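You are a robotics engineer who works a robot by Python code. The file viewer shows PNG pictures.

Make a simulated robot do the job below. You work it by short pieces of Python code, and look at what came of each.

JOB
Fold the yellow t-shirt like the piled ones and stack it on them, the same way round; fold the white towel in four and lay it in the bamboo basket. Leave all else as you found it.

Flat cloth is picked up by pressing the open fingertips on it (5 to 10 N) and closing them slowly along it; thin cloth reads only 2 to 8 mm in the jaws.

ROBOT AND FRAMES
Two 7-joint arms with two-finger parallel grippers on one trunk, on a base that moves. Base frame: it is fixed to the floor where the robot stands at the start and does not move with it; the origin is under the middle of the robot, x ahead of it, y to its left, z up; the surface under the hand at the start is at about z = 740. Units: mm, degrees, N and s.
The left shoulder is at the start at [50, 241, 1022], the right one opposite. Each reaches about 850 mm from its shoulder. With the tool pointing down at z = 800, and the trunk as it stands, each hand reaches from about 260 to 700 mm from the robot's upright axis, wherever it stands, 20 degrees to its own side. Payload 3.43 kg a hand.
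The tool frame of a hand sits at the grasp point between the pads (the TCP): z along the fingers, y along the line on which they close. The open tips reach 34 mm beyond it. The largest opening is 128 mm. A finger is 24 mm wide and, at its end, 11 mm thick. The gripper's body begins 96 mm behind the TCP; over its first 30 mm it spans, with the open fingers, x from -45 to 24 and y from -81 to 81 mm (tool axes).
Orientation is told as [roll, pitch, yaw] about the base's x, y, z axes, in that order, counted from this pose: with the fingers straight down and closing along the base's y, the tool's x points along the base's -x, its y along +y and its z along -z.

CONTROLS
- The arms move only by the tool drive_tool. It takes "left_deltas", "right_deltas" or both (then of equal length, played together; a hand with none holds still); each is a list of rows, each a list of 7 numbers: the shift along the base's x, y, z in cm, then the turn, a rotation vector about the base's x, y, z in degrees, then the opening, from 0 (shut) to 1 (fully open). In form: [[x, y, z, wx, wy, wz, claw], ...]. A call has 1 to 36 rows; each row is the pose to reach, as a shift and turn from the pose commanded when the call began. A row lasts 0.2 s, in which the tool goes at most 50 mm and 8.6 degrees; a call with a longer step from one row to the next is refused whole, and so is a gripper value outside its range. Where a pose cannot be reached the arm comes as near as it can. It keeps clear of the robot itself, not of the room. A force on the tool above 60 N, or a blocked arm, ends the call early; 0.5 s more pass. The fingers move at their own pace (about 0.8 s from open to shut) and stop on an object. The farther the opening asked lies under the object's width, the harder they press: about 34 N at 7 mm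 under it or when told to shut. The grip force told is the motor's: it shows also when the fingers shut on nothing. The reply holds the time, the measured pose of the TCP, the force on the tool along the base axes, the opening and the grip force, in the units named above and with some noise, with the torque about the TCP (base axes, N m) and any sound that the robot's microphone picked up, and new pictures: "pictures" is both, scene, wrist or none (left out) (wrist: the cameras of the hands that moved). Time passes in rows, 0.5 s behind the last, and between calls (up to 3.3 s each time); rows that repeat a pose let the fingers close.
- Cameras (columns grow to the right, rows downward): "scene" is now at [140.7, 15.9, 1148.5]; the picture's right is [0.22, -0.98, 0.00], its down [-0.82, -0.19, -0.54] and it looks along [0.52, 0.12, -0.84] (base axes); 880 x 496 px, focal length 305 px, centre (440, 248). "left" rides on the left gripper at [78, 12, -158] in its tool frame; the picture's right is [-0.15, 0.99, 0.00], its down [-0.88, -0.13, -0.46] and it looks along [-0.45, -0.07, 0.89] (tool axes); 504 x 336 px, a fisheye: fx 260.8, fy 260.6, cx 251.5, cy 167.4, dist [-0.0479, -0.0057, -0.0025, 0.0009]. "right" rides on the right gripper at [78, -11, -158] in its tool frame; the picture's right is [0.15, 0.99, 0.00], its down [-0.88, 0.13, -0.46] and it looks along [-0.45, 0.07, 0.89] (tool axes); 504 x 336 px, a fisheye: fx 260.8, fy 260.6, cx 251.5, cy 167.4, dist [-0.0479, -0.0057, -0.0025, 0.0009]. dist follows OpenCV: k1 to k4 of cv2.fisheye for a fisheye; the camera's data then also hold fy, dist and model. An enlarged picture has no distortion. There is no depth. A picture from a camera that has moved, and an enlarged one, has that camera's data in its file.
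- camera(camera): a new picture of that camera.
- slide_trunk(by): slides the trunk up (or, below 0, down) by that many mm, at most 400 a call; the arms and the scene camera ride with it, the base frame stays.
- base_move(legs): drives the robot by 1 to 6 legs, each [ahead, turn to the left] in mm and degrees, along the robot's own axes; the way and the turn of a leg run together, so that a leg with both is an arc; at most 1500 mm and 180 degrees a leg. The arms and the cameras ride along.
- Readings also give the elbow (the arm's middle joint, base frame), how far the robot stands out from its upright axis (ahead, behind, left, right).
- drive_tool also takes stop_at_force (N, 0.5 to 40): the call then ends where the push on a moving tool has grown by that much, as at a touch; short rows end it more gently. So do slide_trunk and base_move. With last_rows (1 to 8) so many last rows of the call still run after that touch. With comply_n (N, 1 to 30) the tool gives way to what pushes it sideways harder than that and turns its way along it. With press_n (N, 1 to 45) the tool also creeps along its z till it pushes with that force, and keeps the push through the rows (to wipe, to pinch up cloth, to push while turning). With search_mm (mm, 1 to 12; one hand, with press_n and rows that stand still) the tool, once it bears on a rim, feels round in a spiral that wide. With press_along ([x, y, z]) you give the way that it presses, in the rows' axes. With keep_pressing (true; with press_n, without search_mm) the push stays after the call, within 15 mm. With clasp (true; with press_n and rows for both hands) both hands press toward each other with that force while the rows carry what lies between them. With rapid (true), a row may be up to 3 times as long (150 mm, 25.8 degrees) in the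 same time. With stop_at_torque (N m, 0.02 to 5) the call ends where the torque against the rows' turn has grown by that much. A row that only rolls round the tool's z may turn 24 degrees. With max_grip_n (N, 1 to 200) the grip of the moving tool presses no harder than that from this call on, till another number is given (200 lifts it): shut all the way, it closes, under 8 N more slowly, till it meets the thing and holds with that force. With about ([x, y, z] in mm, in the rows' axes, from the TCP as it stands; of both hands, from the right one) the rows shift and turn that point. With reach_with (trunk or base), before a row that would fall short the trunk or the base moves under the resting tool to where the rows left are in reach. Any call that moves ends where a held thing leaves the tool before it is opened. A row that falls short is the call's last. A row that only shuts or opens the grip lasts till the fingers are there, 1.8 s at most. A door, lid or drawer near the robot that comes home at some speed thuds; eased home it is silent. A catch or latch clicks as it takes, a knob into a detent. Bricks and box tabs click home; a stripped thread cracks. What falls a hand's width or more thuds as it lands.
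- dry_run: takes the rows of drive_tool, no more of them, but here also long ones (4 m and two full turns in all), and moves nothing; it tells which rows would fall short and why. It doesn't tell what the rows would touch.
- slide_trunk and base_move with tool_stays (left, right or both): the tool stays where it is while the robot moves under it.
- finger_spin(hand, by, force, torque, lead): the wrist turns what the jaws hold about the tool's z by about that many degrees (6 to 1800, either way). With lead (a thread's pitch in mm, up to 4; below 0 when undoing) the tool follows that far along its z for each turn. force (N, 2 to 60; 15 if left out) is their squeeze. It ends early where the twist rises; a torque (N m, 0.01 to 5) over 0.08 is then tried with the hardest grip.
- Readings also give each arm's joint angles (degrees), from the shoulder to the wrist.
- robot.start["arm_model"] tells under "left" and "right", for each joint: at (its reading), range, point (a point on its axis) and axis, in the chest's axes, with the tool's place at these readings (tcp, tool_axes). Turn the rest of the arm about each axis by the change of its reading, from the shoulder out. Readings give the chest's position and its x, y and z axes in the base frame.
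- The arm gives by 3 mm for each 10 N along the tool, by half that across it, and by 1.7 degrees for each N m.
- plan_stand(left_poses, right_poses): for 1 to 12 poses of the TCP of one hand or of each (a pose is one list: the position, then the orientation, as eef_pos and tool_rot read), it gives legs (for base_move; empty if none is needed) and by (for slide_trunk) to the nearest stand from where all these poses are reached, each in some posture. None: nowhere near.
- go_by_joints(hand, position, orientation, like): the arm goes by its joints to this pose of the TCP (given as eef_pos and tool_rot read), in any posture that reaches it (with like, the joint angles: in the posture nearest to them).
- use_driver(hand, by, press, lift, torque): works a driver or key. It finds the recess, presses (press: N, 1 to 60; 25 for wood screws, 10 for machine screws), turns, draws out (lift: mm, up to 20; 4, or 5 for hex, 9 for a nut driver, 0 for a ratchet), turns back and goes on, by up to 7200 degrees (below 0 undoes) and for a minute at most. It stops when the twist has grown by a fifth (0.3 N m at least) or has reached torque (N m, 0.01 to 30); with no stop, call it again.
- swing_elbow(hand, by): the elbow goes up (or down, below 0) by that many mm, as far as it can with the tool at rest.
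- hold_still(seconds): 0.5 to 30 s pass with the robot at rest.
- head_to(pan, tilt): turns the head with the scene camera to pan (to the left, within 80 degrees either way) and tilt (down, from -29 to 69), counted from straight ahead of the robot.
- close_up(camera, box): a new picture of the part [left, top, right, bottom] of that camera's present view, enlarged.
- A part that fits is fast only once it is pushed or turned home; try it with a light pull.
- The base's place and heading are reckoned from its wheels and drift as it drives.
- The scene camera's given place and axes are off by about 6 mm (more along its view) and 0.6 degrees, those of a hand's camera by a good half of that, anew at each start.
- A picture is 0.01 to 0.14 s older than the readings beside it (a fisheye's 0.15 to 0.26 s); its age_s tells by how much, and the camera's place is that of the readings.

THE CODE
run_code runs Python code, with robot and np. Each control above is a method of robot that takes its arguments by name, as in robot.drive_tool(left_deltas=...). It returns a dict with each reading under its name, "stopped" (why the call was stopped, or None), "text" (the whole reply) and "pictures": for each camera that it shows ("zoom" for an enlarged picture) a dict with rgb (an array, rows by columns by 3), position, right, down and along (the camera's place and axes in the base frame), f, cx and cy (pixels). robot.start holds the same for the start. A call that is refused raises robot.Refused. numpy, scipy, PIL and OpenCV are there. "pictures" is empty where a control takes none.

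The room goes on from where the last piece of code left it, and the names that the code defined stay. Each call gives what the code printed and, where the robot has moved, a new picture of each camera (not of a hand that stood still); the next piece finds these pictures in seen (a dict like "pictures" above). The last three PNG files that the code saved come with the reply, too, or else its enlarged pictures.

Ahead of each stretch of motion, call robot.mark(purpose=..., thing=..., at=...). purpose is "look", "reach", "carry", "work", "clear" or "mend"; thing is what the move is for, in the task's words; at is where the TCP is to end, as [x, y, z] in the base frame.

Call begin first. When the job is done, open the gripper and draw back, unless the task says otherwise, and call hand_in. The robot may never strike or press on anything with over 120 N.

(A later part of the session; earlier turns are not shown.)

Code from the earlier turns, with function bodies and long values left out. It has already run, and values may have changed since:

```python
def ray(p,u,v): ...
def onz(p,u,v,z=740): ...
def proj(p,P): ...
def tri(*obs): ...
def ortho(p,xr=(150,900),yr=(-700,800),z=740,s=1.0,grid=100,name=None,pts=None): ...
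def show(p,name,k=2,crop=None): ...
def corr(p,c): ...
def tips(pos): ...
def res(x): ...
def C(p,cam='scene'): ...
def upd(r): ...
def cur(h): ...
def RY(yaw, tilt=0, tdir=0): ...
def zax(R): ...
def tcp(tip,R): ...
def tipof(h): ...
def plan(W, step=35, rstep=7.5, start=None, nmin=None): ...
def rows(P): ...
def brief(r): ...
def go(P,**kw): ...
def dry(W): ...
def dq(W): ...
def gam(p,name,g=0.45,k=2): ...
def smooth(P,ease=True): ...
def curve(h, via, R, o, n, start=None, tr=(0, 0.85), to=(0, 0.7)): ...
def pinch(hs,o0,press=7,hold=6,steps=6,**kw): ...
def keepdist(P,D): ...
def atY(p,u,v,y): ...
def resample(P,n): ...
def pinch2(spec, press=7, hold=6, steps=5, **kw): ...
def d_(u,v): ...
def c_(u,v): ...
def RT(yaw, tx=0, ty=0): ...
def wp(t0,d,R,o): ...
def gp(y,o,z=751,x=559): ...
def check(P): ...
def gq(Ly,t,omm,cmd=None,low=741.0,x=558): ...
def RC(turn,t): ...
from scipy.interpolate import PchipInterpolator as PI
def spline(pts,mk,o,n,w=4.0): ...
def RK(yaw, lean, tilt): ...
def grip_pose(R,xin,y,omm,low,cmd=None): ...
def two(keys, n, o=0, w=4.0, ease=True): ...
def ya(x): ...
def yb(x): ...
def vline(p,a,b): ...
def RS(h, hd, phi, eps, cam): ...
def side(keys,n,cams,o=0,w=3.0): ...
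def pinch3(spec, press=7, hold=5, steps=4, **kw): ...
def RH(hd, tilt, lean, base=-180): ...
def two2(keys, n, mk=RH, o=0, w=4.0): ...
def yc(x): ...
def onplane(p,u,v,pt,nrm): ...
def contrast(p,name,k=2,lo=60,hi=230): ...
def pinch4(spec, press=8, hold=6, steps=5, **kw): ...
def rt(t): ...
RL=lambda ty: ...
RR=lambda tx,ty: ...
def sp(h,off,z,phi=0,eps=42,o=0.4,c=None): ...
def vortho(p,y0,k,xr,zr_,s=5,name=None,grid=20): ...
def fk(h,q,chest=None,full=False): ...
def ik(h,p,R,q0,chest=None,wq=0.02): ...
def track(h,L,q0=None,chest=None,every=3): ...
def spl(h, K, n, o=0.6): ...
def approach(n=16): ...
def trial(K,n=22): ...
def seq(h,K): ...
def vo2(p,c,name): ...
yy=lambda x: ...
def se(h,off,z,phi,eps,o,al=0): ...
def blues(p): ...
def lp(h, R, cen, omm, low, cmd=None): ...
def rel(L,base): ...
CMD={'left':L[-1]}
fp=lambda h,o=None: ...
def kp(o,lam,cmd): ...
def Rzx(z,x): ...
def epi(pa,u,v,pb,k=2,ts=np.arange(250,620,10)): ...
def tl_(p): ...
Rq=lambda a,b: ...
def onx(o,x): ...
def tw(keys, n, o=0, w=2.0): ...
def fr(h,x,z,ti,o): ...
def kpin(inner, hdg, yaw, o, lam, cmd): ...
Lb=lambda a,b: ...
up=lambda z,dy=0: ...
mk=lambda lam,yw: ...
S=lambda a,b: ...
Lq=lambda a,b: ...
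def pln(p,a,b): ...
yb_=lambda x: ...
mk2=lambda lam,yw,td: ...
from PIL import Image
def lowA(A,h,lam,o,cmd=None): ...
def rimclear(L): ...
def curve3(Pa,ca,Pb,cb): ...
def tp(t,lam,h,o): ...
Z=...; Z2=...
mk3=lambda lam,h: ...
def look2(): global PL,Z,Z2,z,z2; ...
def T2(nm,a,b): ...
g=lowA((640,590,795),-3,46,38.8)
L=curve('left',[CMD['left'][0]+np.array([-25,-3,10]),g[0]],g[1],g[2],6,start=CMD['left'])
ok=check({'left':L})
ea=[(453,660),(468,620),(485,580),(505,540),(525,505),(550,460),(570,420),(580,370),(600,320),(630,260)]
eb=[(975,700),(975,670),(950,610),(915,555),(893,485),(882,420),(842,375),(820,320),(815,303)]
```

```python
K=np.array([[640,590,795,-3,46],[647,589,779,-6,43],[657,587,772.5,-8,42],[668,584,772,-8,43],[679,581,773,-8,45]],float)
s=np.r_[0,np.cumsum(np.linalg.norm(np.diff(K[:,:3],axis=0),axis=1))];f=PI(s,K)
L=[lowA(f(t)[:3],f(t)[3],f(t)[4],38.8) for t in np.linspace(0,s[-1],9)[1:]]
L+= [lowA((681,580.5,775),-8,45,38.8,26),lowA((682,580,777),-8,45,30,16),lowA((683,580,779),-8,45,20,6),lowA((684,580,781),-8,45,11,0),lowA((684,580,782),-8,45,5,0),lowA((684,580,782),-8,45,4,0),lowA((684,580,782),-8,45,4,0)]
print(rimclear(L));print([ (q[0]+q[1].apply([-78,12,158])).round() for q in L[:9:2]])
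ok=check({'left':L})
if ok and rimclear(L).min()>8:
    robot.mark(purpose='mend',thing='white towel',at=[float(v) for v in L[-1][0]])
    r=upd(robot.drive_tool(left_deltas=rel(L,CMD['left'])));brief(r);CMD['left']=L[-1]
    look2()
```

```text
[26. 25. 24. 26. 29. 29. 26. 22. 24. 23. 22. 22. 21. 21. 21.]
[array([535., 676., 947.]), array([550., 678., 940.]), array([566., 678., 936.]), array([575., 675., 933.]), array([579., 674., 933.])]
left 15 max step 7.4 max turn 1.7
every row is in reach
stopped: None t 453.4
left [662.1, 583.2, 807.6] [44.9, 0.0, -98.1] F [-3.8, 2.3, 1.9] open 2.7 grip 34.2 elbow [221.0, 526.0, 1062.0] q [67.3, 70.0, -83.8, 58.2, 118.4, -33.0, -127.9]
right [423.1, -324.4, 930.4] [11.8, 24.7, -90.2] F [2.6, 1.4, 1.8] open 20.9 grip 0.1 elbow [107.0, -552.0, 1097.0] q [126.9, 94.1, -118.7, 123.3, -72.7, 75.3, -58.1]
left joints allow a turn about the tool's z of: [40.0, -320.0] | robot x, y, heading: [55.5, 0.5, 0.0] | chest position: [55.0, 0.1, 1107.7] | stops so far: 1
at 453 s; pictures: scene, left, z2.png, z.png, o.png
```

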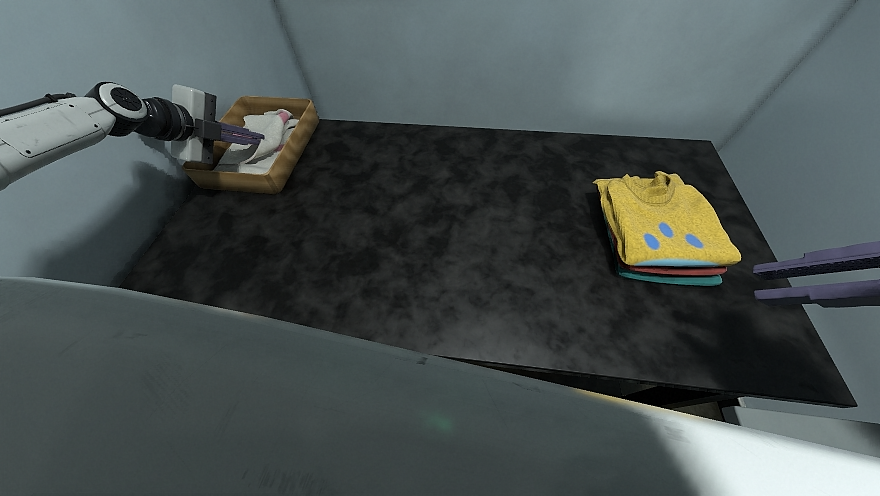

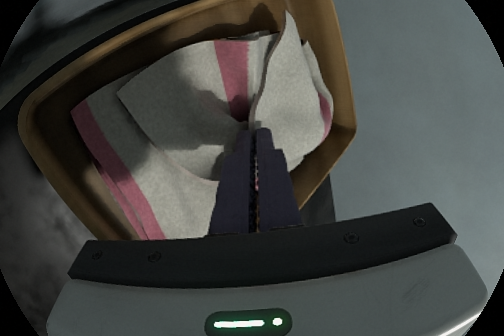

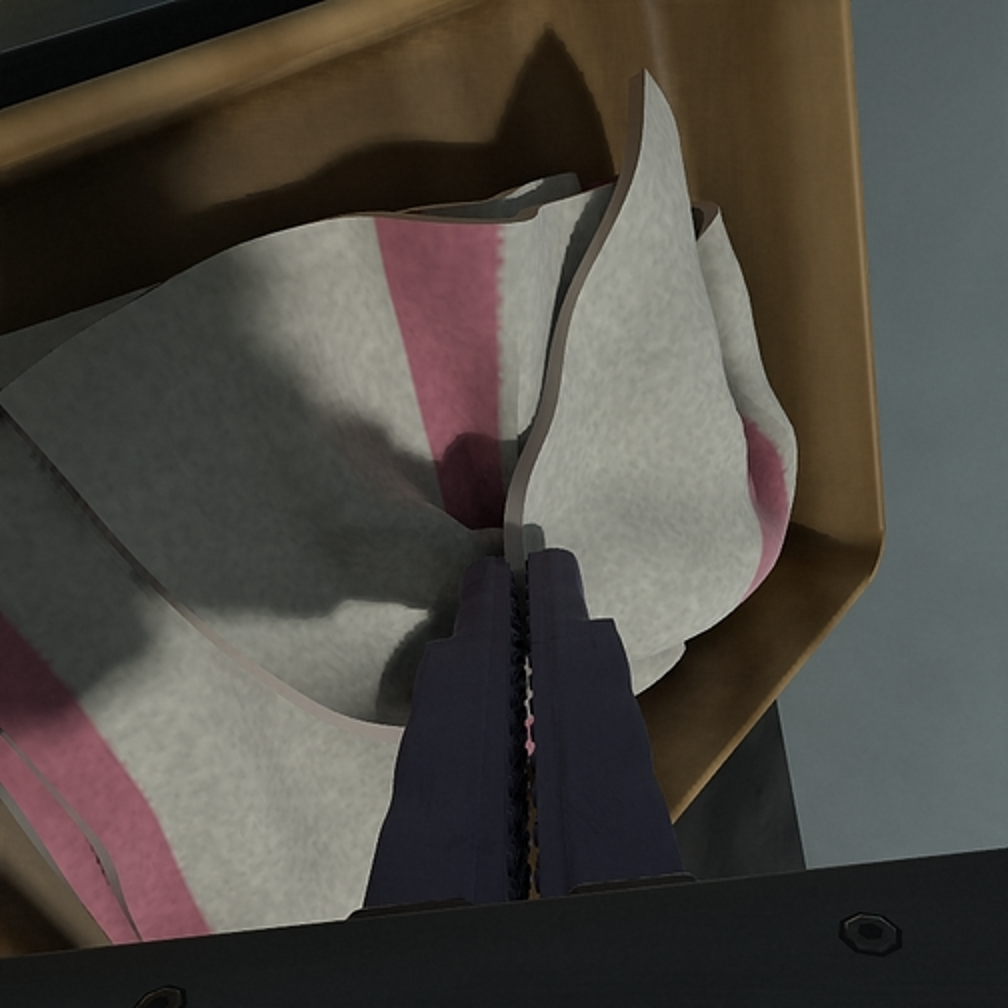

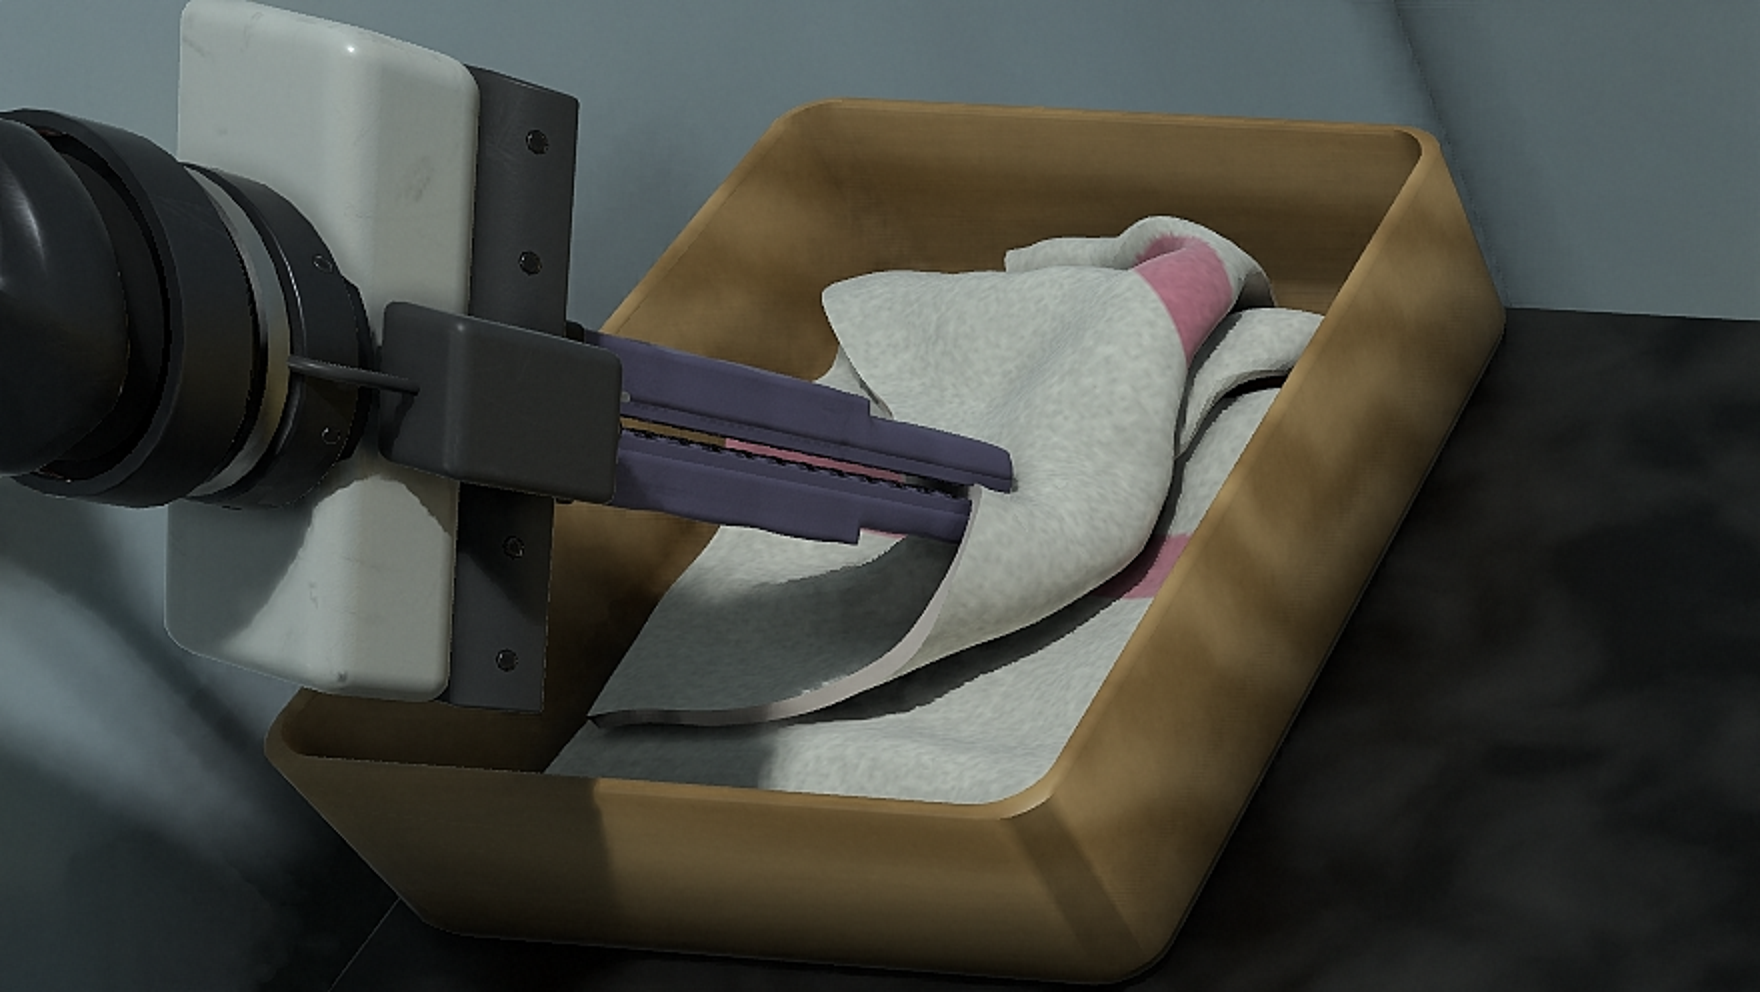

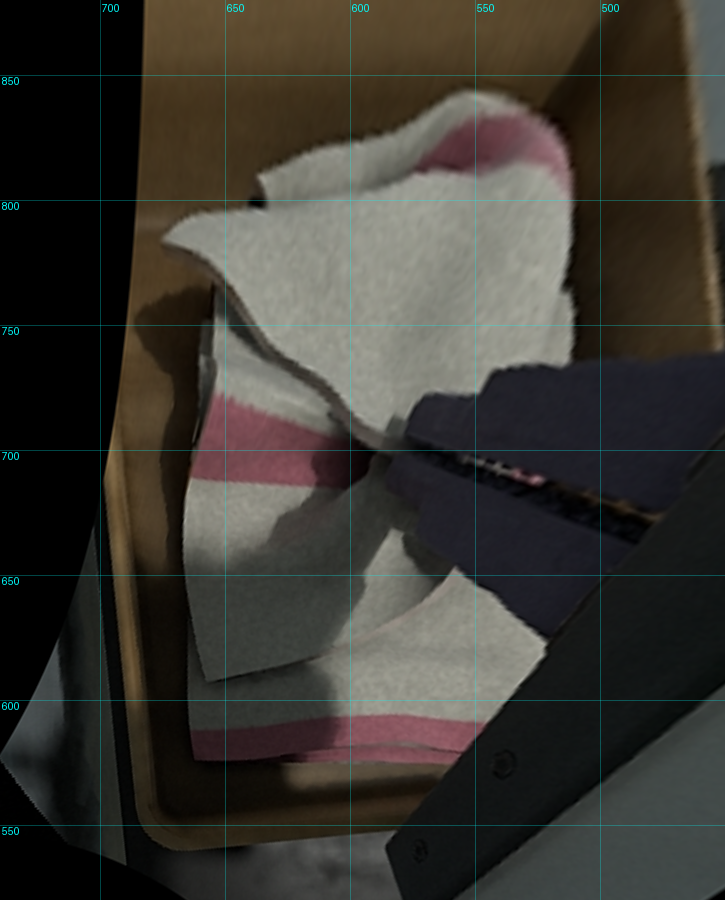

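```python
keys=[((686,580,783.5),45,-8),((668,576,793),44,2),((640,565,798),40,17),((614,552,795),32,32),((597,543,788),24,42)]
L=spline(keys,mk3,0,16)
print(rimclear(L))
ok=check({'left':L})
if ok and rimclear(L).min()>4:
    robot.mark(purpose='mend',thing='white towel',at=[float(v) for v in L[-1][0]])
    r=upd(robot.drive_tool(left_deltas=rel(L,CMD['left'])));brief(r);CMD['left']=L[-1]
    look2()
```

```text
[26. 33. 41. 45. 44. 41. 38. 34. 31. 26. 22. 18. 14. 11.  8.  6.]
left 16 max step 8.3 max turn 4.2
every row is in reach
stopped: None t 457.0
left [586.8, 533.9, 819.0] [24.1, 0.1, -47.8] F [-1.6, 1.6, -1.4] open 2.7 grip 34.1 elbow [226.0, 527.0, 1092.0] q [83.0, 70.4, -94.2, 85.4, 66.6, -67.1, -26.2]
right [423.1, -324.4, 930.4] [11.8, 24.7, -90.2] F [2.3, 1.3, 1.8] open 20.9 grip 0.1 elbow [107.0, -552.0, 1098.0] q [126.8, 94.2, -118.8, 123.3, -72.8, 75.2, -58.1]
left joints allow a turn about the tool's z of: [140.0, -200.0] | robot x, y, heading: [55.5, 0.5, 0.0] | chest position: [55.0, 0.1, 1108.6] | stops so far: 1
at 457 s; pictures: scene, left, z2.png, z.png, o.png
```

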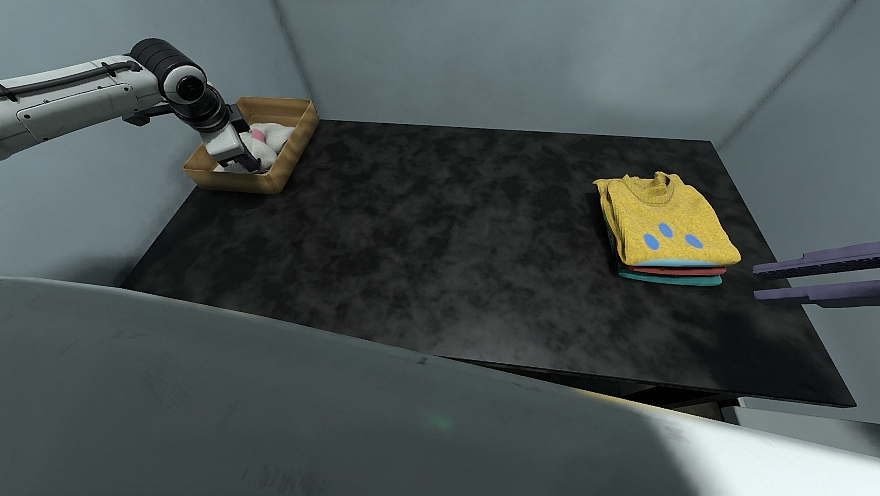

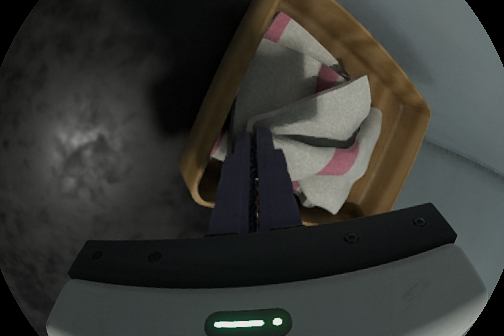

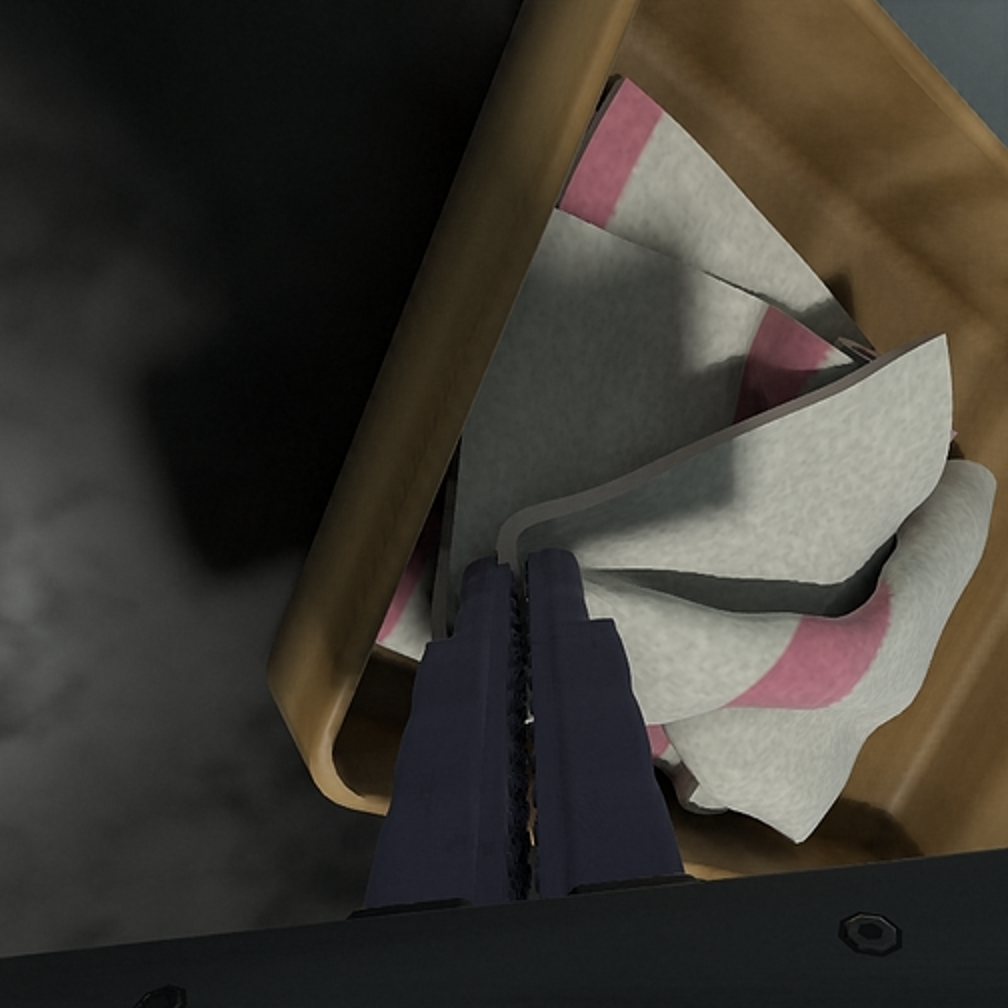

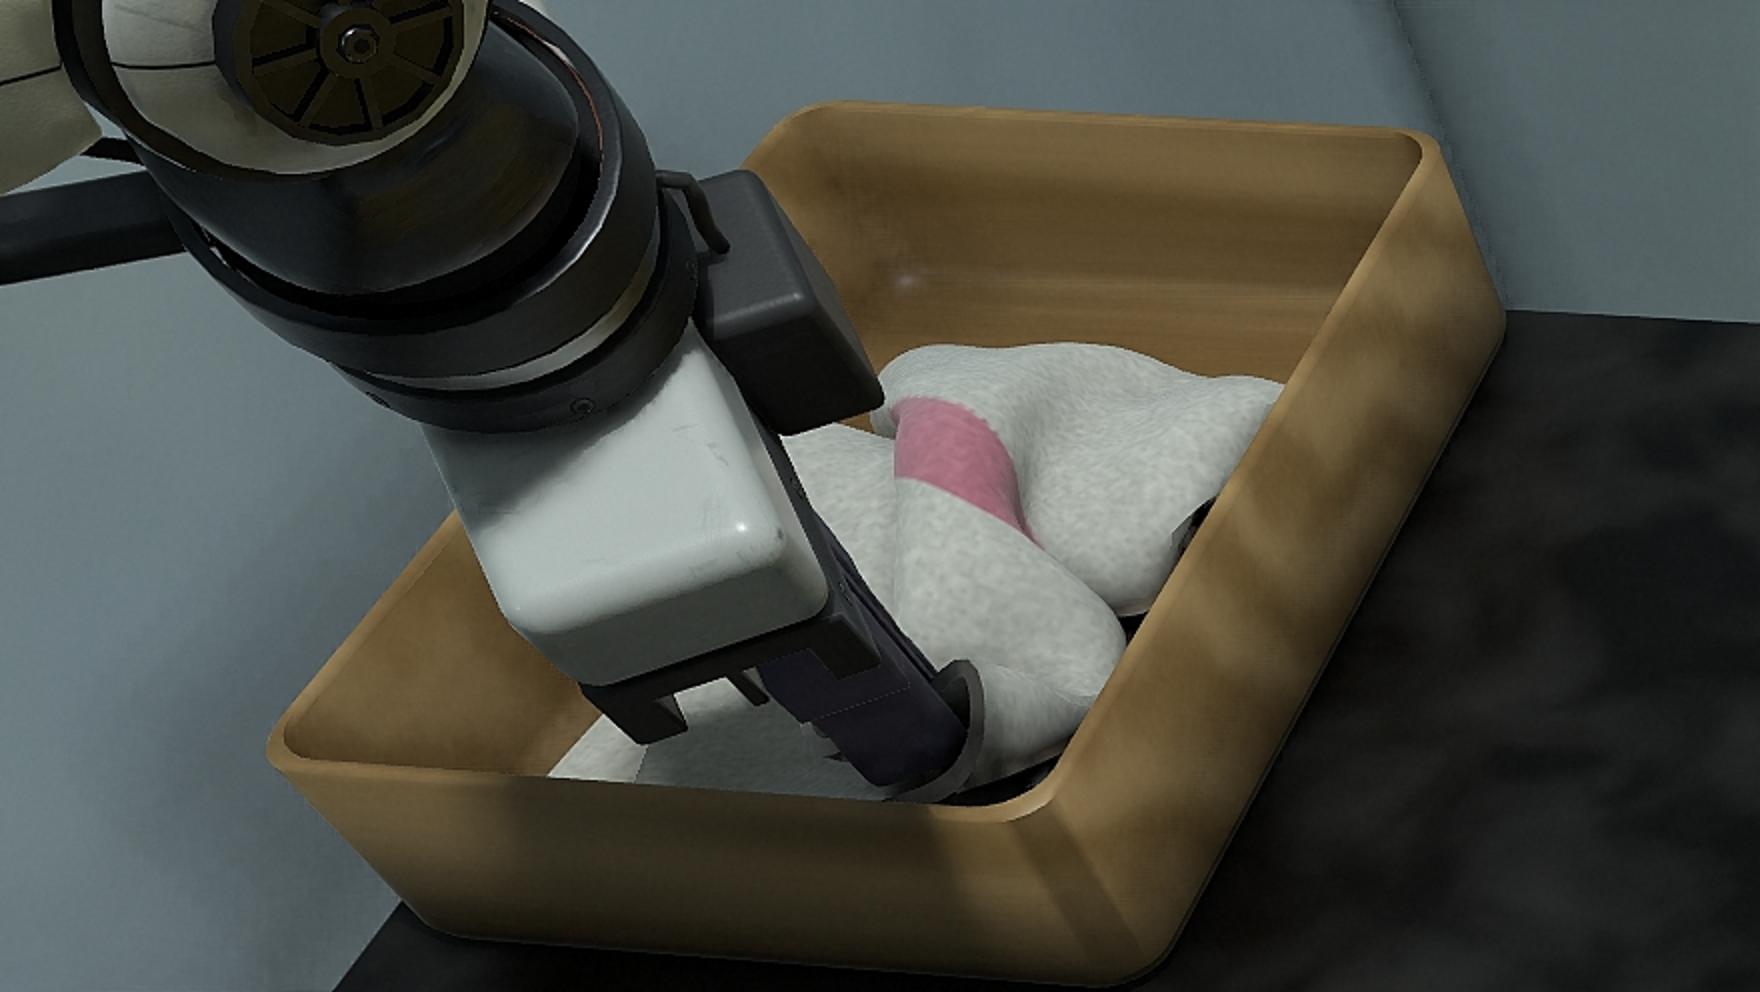

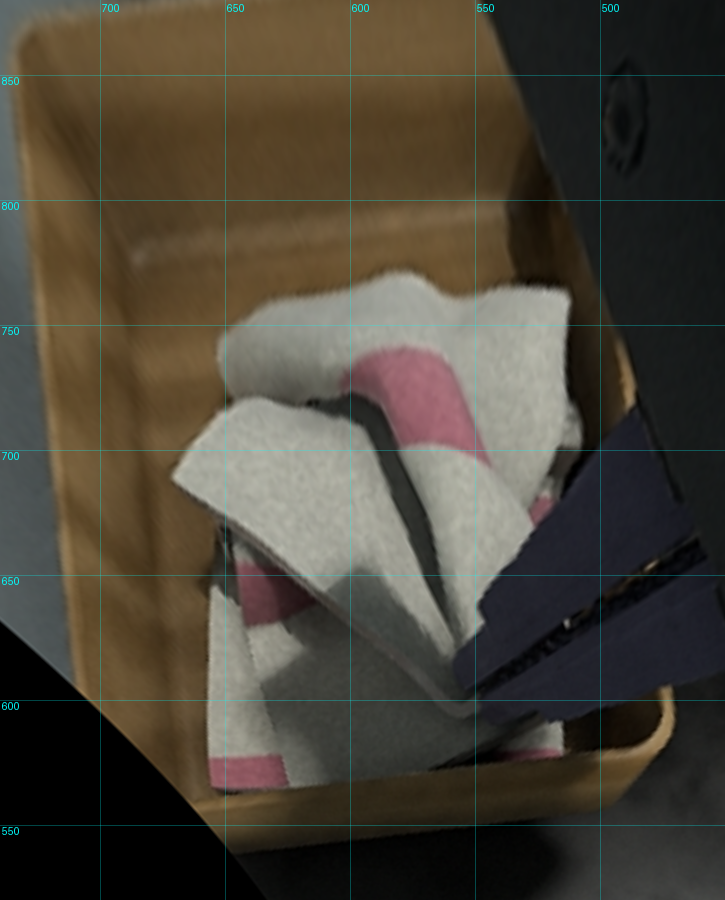

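```python
a=robot.close_up(camera='left',box=[290,40,400,150])['pictures']['zoom'];b=robot.close_up(camera='left',box=[270,130,390,250])['pictures']['zoom']
I=Image.new('RGB',(1600,800));I.paste(Image.fromarray(a['rgb']).resize((800,800),Image.BICUBIC),(0,0));I.paste(Image.fromarray(b['rgb']).resize((800,800),Image.BICUBIC),(800,0));I.save('ab.png')
import linecache
ks=[k for k in linecache.cache if not k.startswith('/')]
print(len(ks),ks[:5],ks[-5:])
```

```text
191 ['code0', 'code1', 'code2', 'code3', 'code4'] ['code186', 'code187', 'code188', 'code189', 'code190']
at 457 s; pictures: ab.png
```

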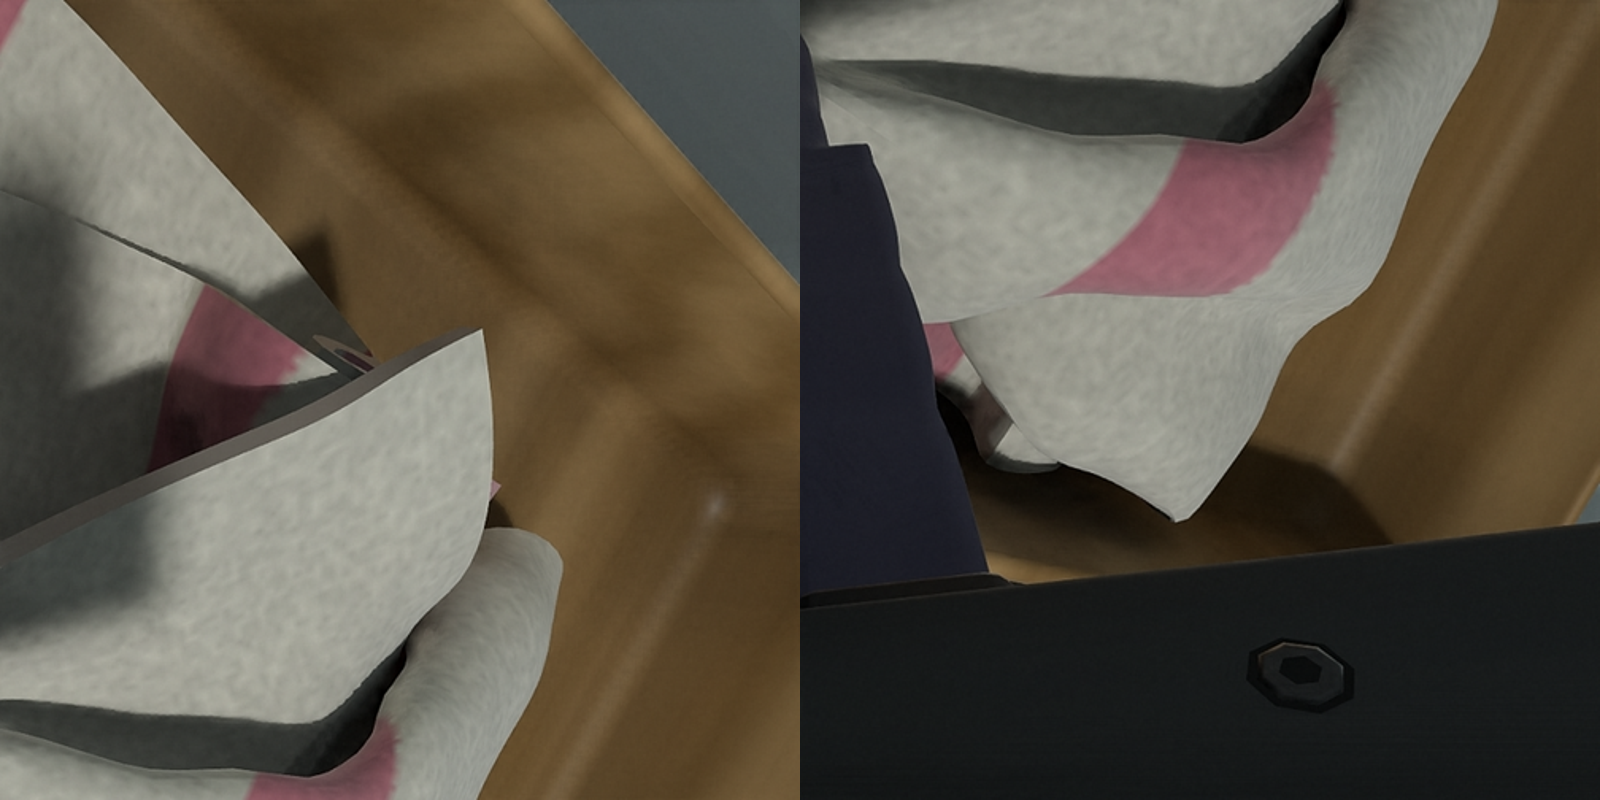

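```python
RLh=RT(-90,20,-10);gL=tcp((490,160,1135),RLh)
RRw=RT(-90,10,62);gR=tcp((455,-150,990),RRw)
P={'left':curve('left',[(600,550,1130),(590,560,1330),(500,330,1230),gL],RLh,0,28,start=CMD['left'],tr=(0.15,0.95))}
Lr=curve('right',[(440,-300,980),gR],RRw,0.42,16)
P['right']=[cur('right')]*12+Lr
print([ (q[0]+34*zax(q[1])).round() for q in P['left'][::3]]); print(rimclear(P['left'][:4]))
if check(P):
    robot.mark(purpose='mend',thing='white towel',at=[float(v) for v in gL])
    r=go(P);CMD['left']=P['left'][-1];CMD['right']=P['right'][-1]
    ps=C(robot.camera(camera='scene')['pictures']['scene']);show(ps,'s.png',2)
    pl=C(robot.camera(camera='left')['pictures']['left'],'left');pr=C(robot.camera(camera='right')['pictures']['right'],'right')
    show(pl,'l.png',2);show(pr,'r.png',2)
```

```text
[array([598., 544., 804.]), array([600., 547., 865.]), array([602., 547., 943.]), array([ 601.,  542., 1033.]), array([ 592.,  520., 1126.]), array([ 567.,  454., 1192.]), array([ 538.,  364., 1198.]), array([ 515.,  281., 1178.]), array([ 499.,  212., 1154.]), array([ 490.,  160., 1135.])]
[18. 28. 45. 66.]
left 28 max step 32.6 max turn 1.9
right 28 max step 13.0 max turn 2.7
every row is in reach
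stopped: None t 463.1
left [477.9, 165.0, 1166.4] [20.0, -10.1, -90.0] F [-4.8, 1.3, 2.6] open 2.7 grip 34.2 elbow [275.0, 450.0, 1263.0] q [132.4, 45.8, -88.5, 104.5, 114.2, -94.4, -24.7]
right [449.5, -179.3, 1005.5] [10.1, 61.8, -90.1] F [3.4, 1.5, 3.5] open 52.8 grip 0.1 elbow [156.0, -547.0, 1124.0] q [120.2, 83.5, -120.3, 121.0, -34.2, 47.6, -70.0]
left joints allow a turn about the tool's z of: [150.0, -210.0] | right joints allow a turn about the tool's z of: [250.0, -100.0] | robot x, y, heading: [55.5, 0.5, 0.0] | chest position: [55.0, 0.2, 1106.7] | stops so far: 1
at 464 s; pictures: scene, right, left, s.png, l.png, r.png
```

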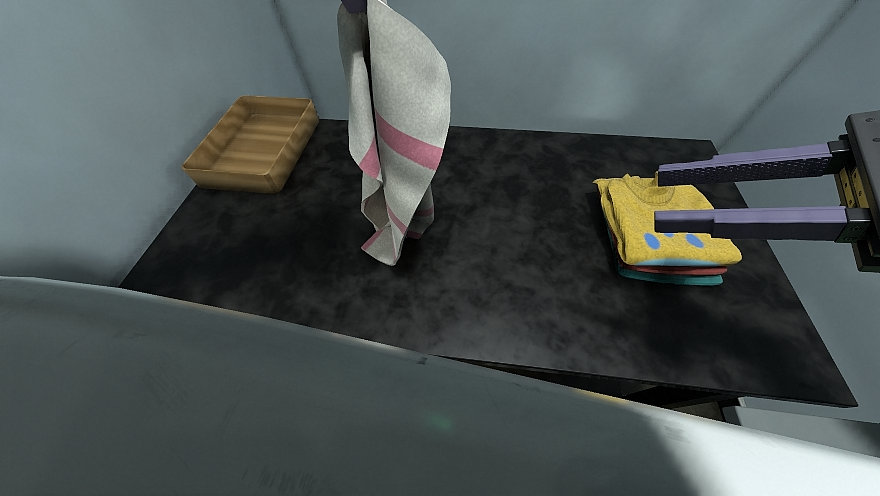

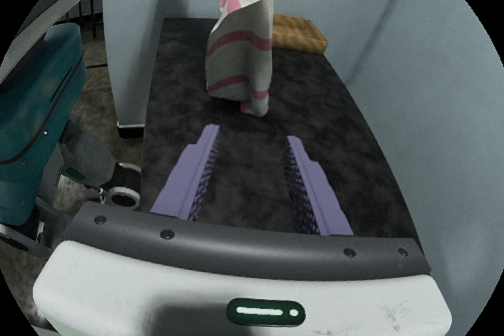

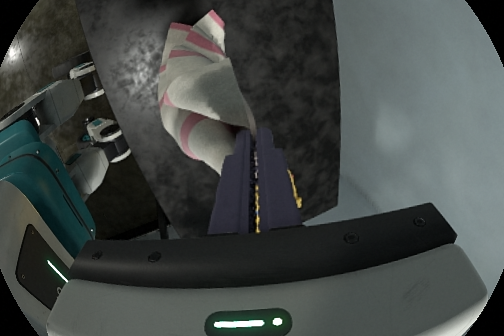

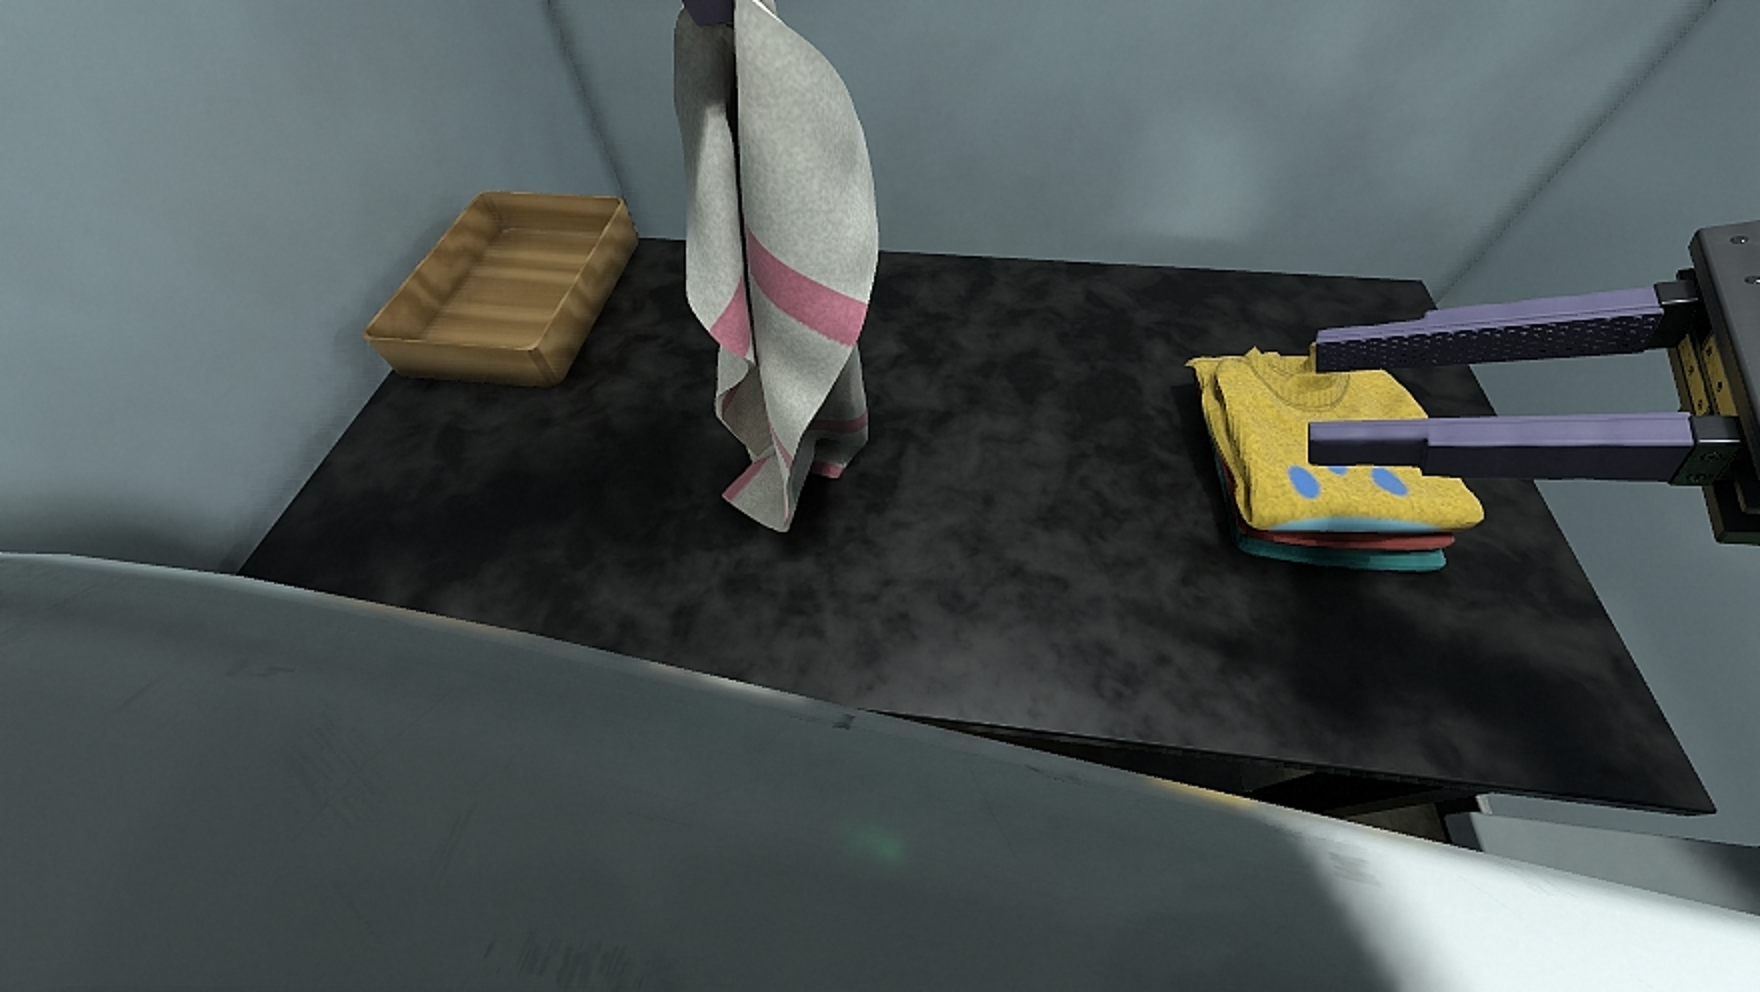

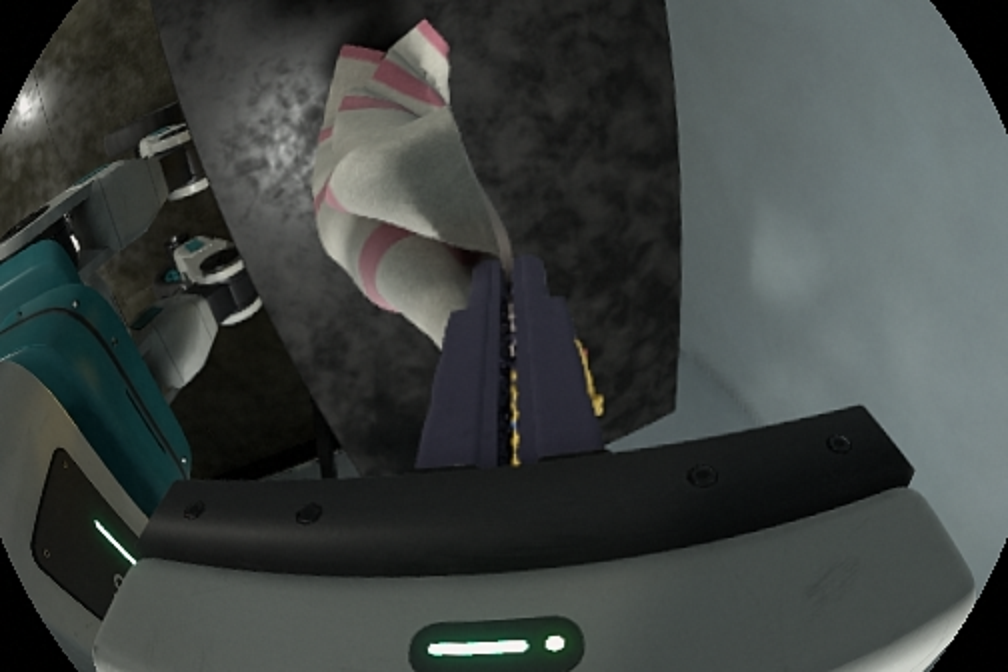

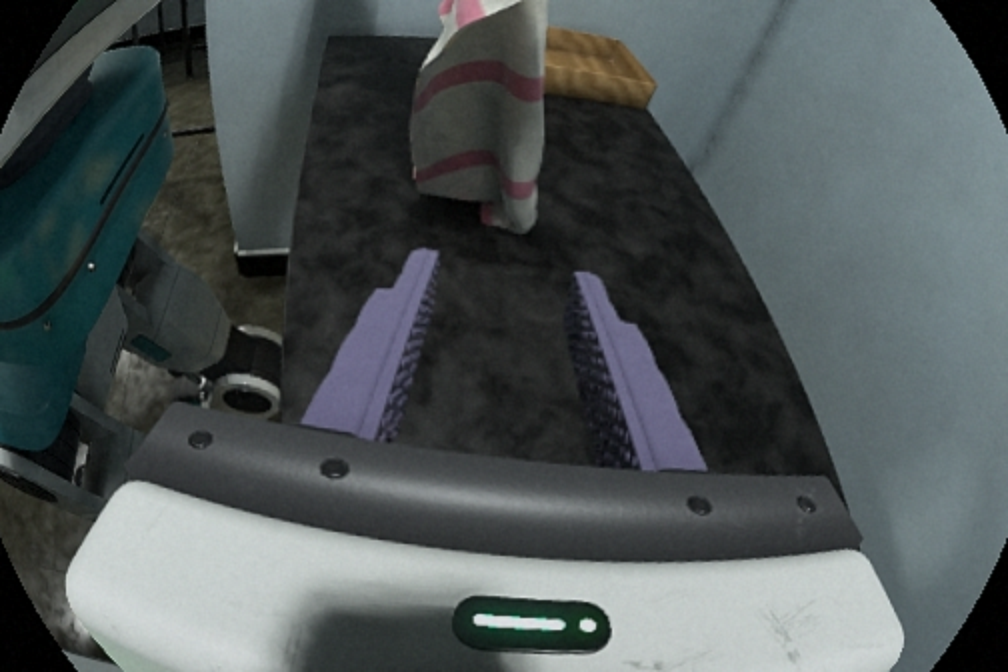

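```python
zs=C(robot.close_up(camera='scene',box=[300,0,500,280])['pictures']['zoom']);Image.fromarray(zs['rgb']).resize((1760,992),Image.BICUBIC).save('z3.png')
zr=C(robot.close_up(camera='right',box=[170,0,310,130])['pictures']['zoom'],'right');Image.fromarray(zr['rgb']).resize((1008,1008),Image.BICUBIC).save('z2.png')
zl=C(robot.close_up(camera='left',box=[130,0,310,190])['pictures']['zoom'],'left');Image.fromarray(zl['rgb']).resize((1008,1008),Image.BICUBIC).save('z1.png')
```

```text
at 467 s; pictures: z3.png, z2.png, z1.png
```

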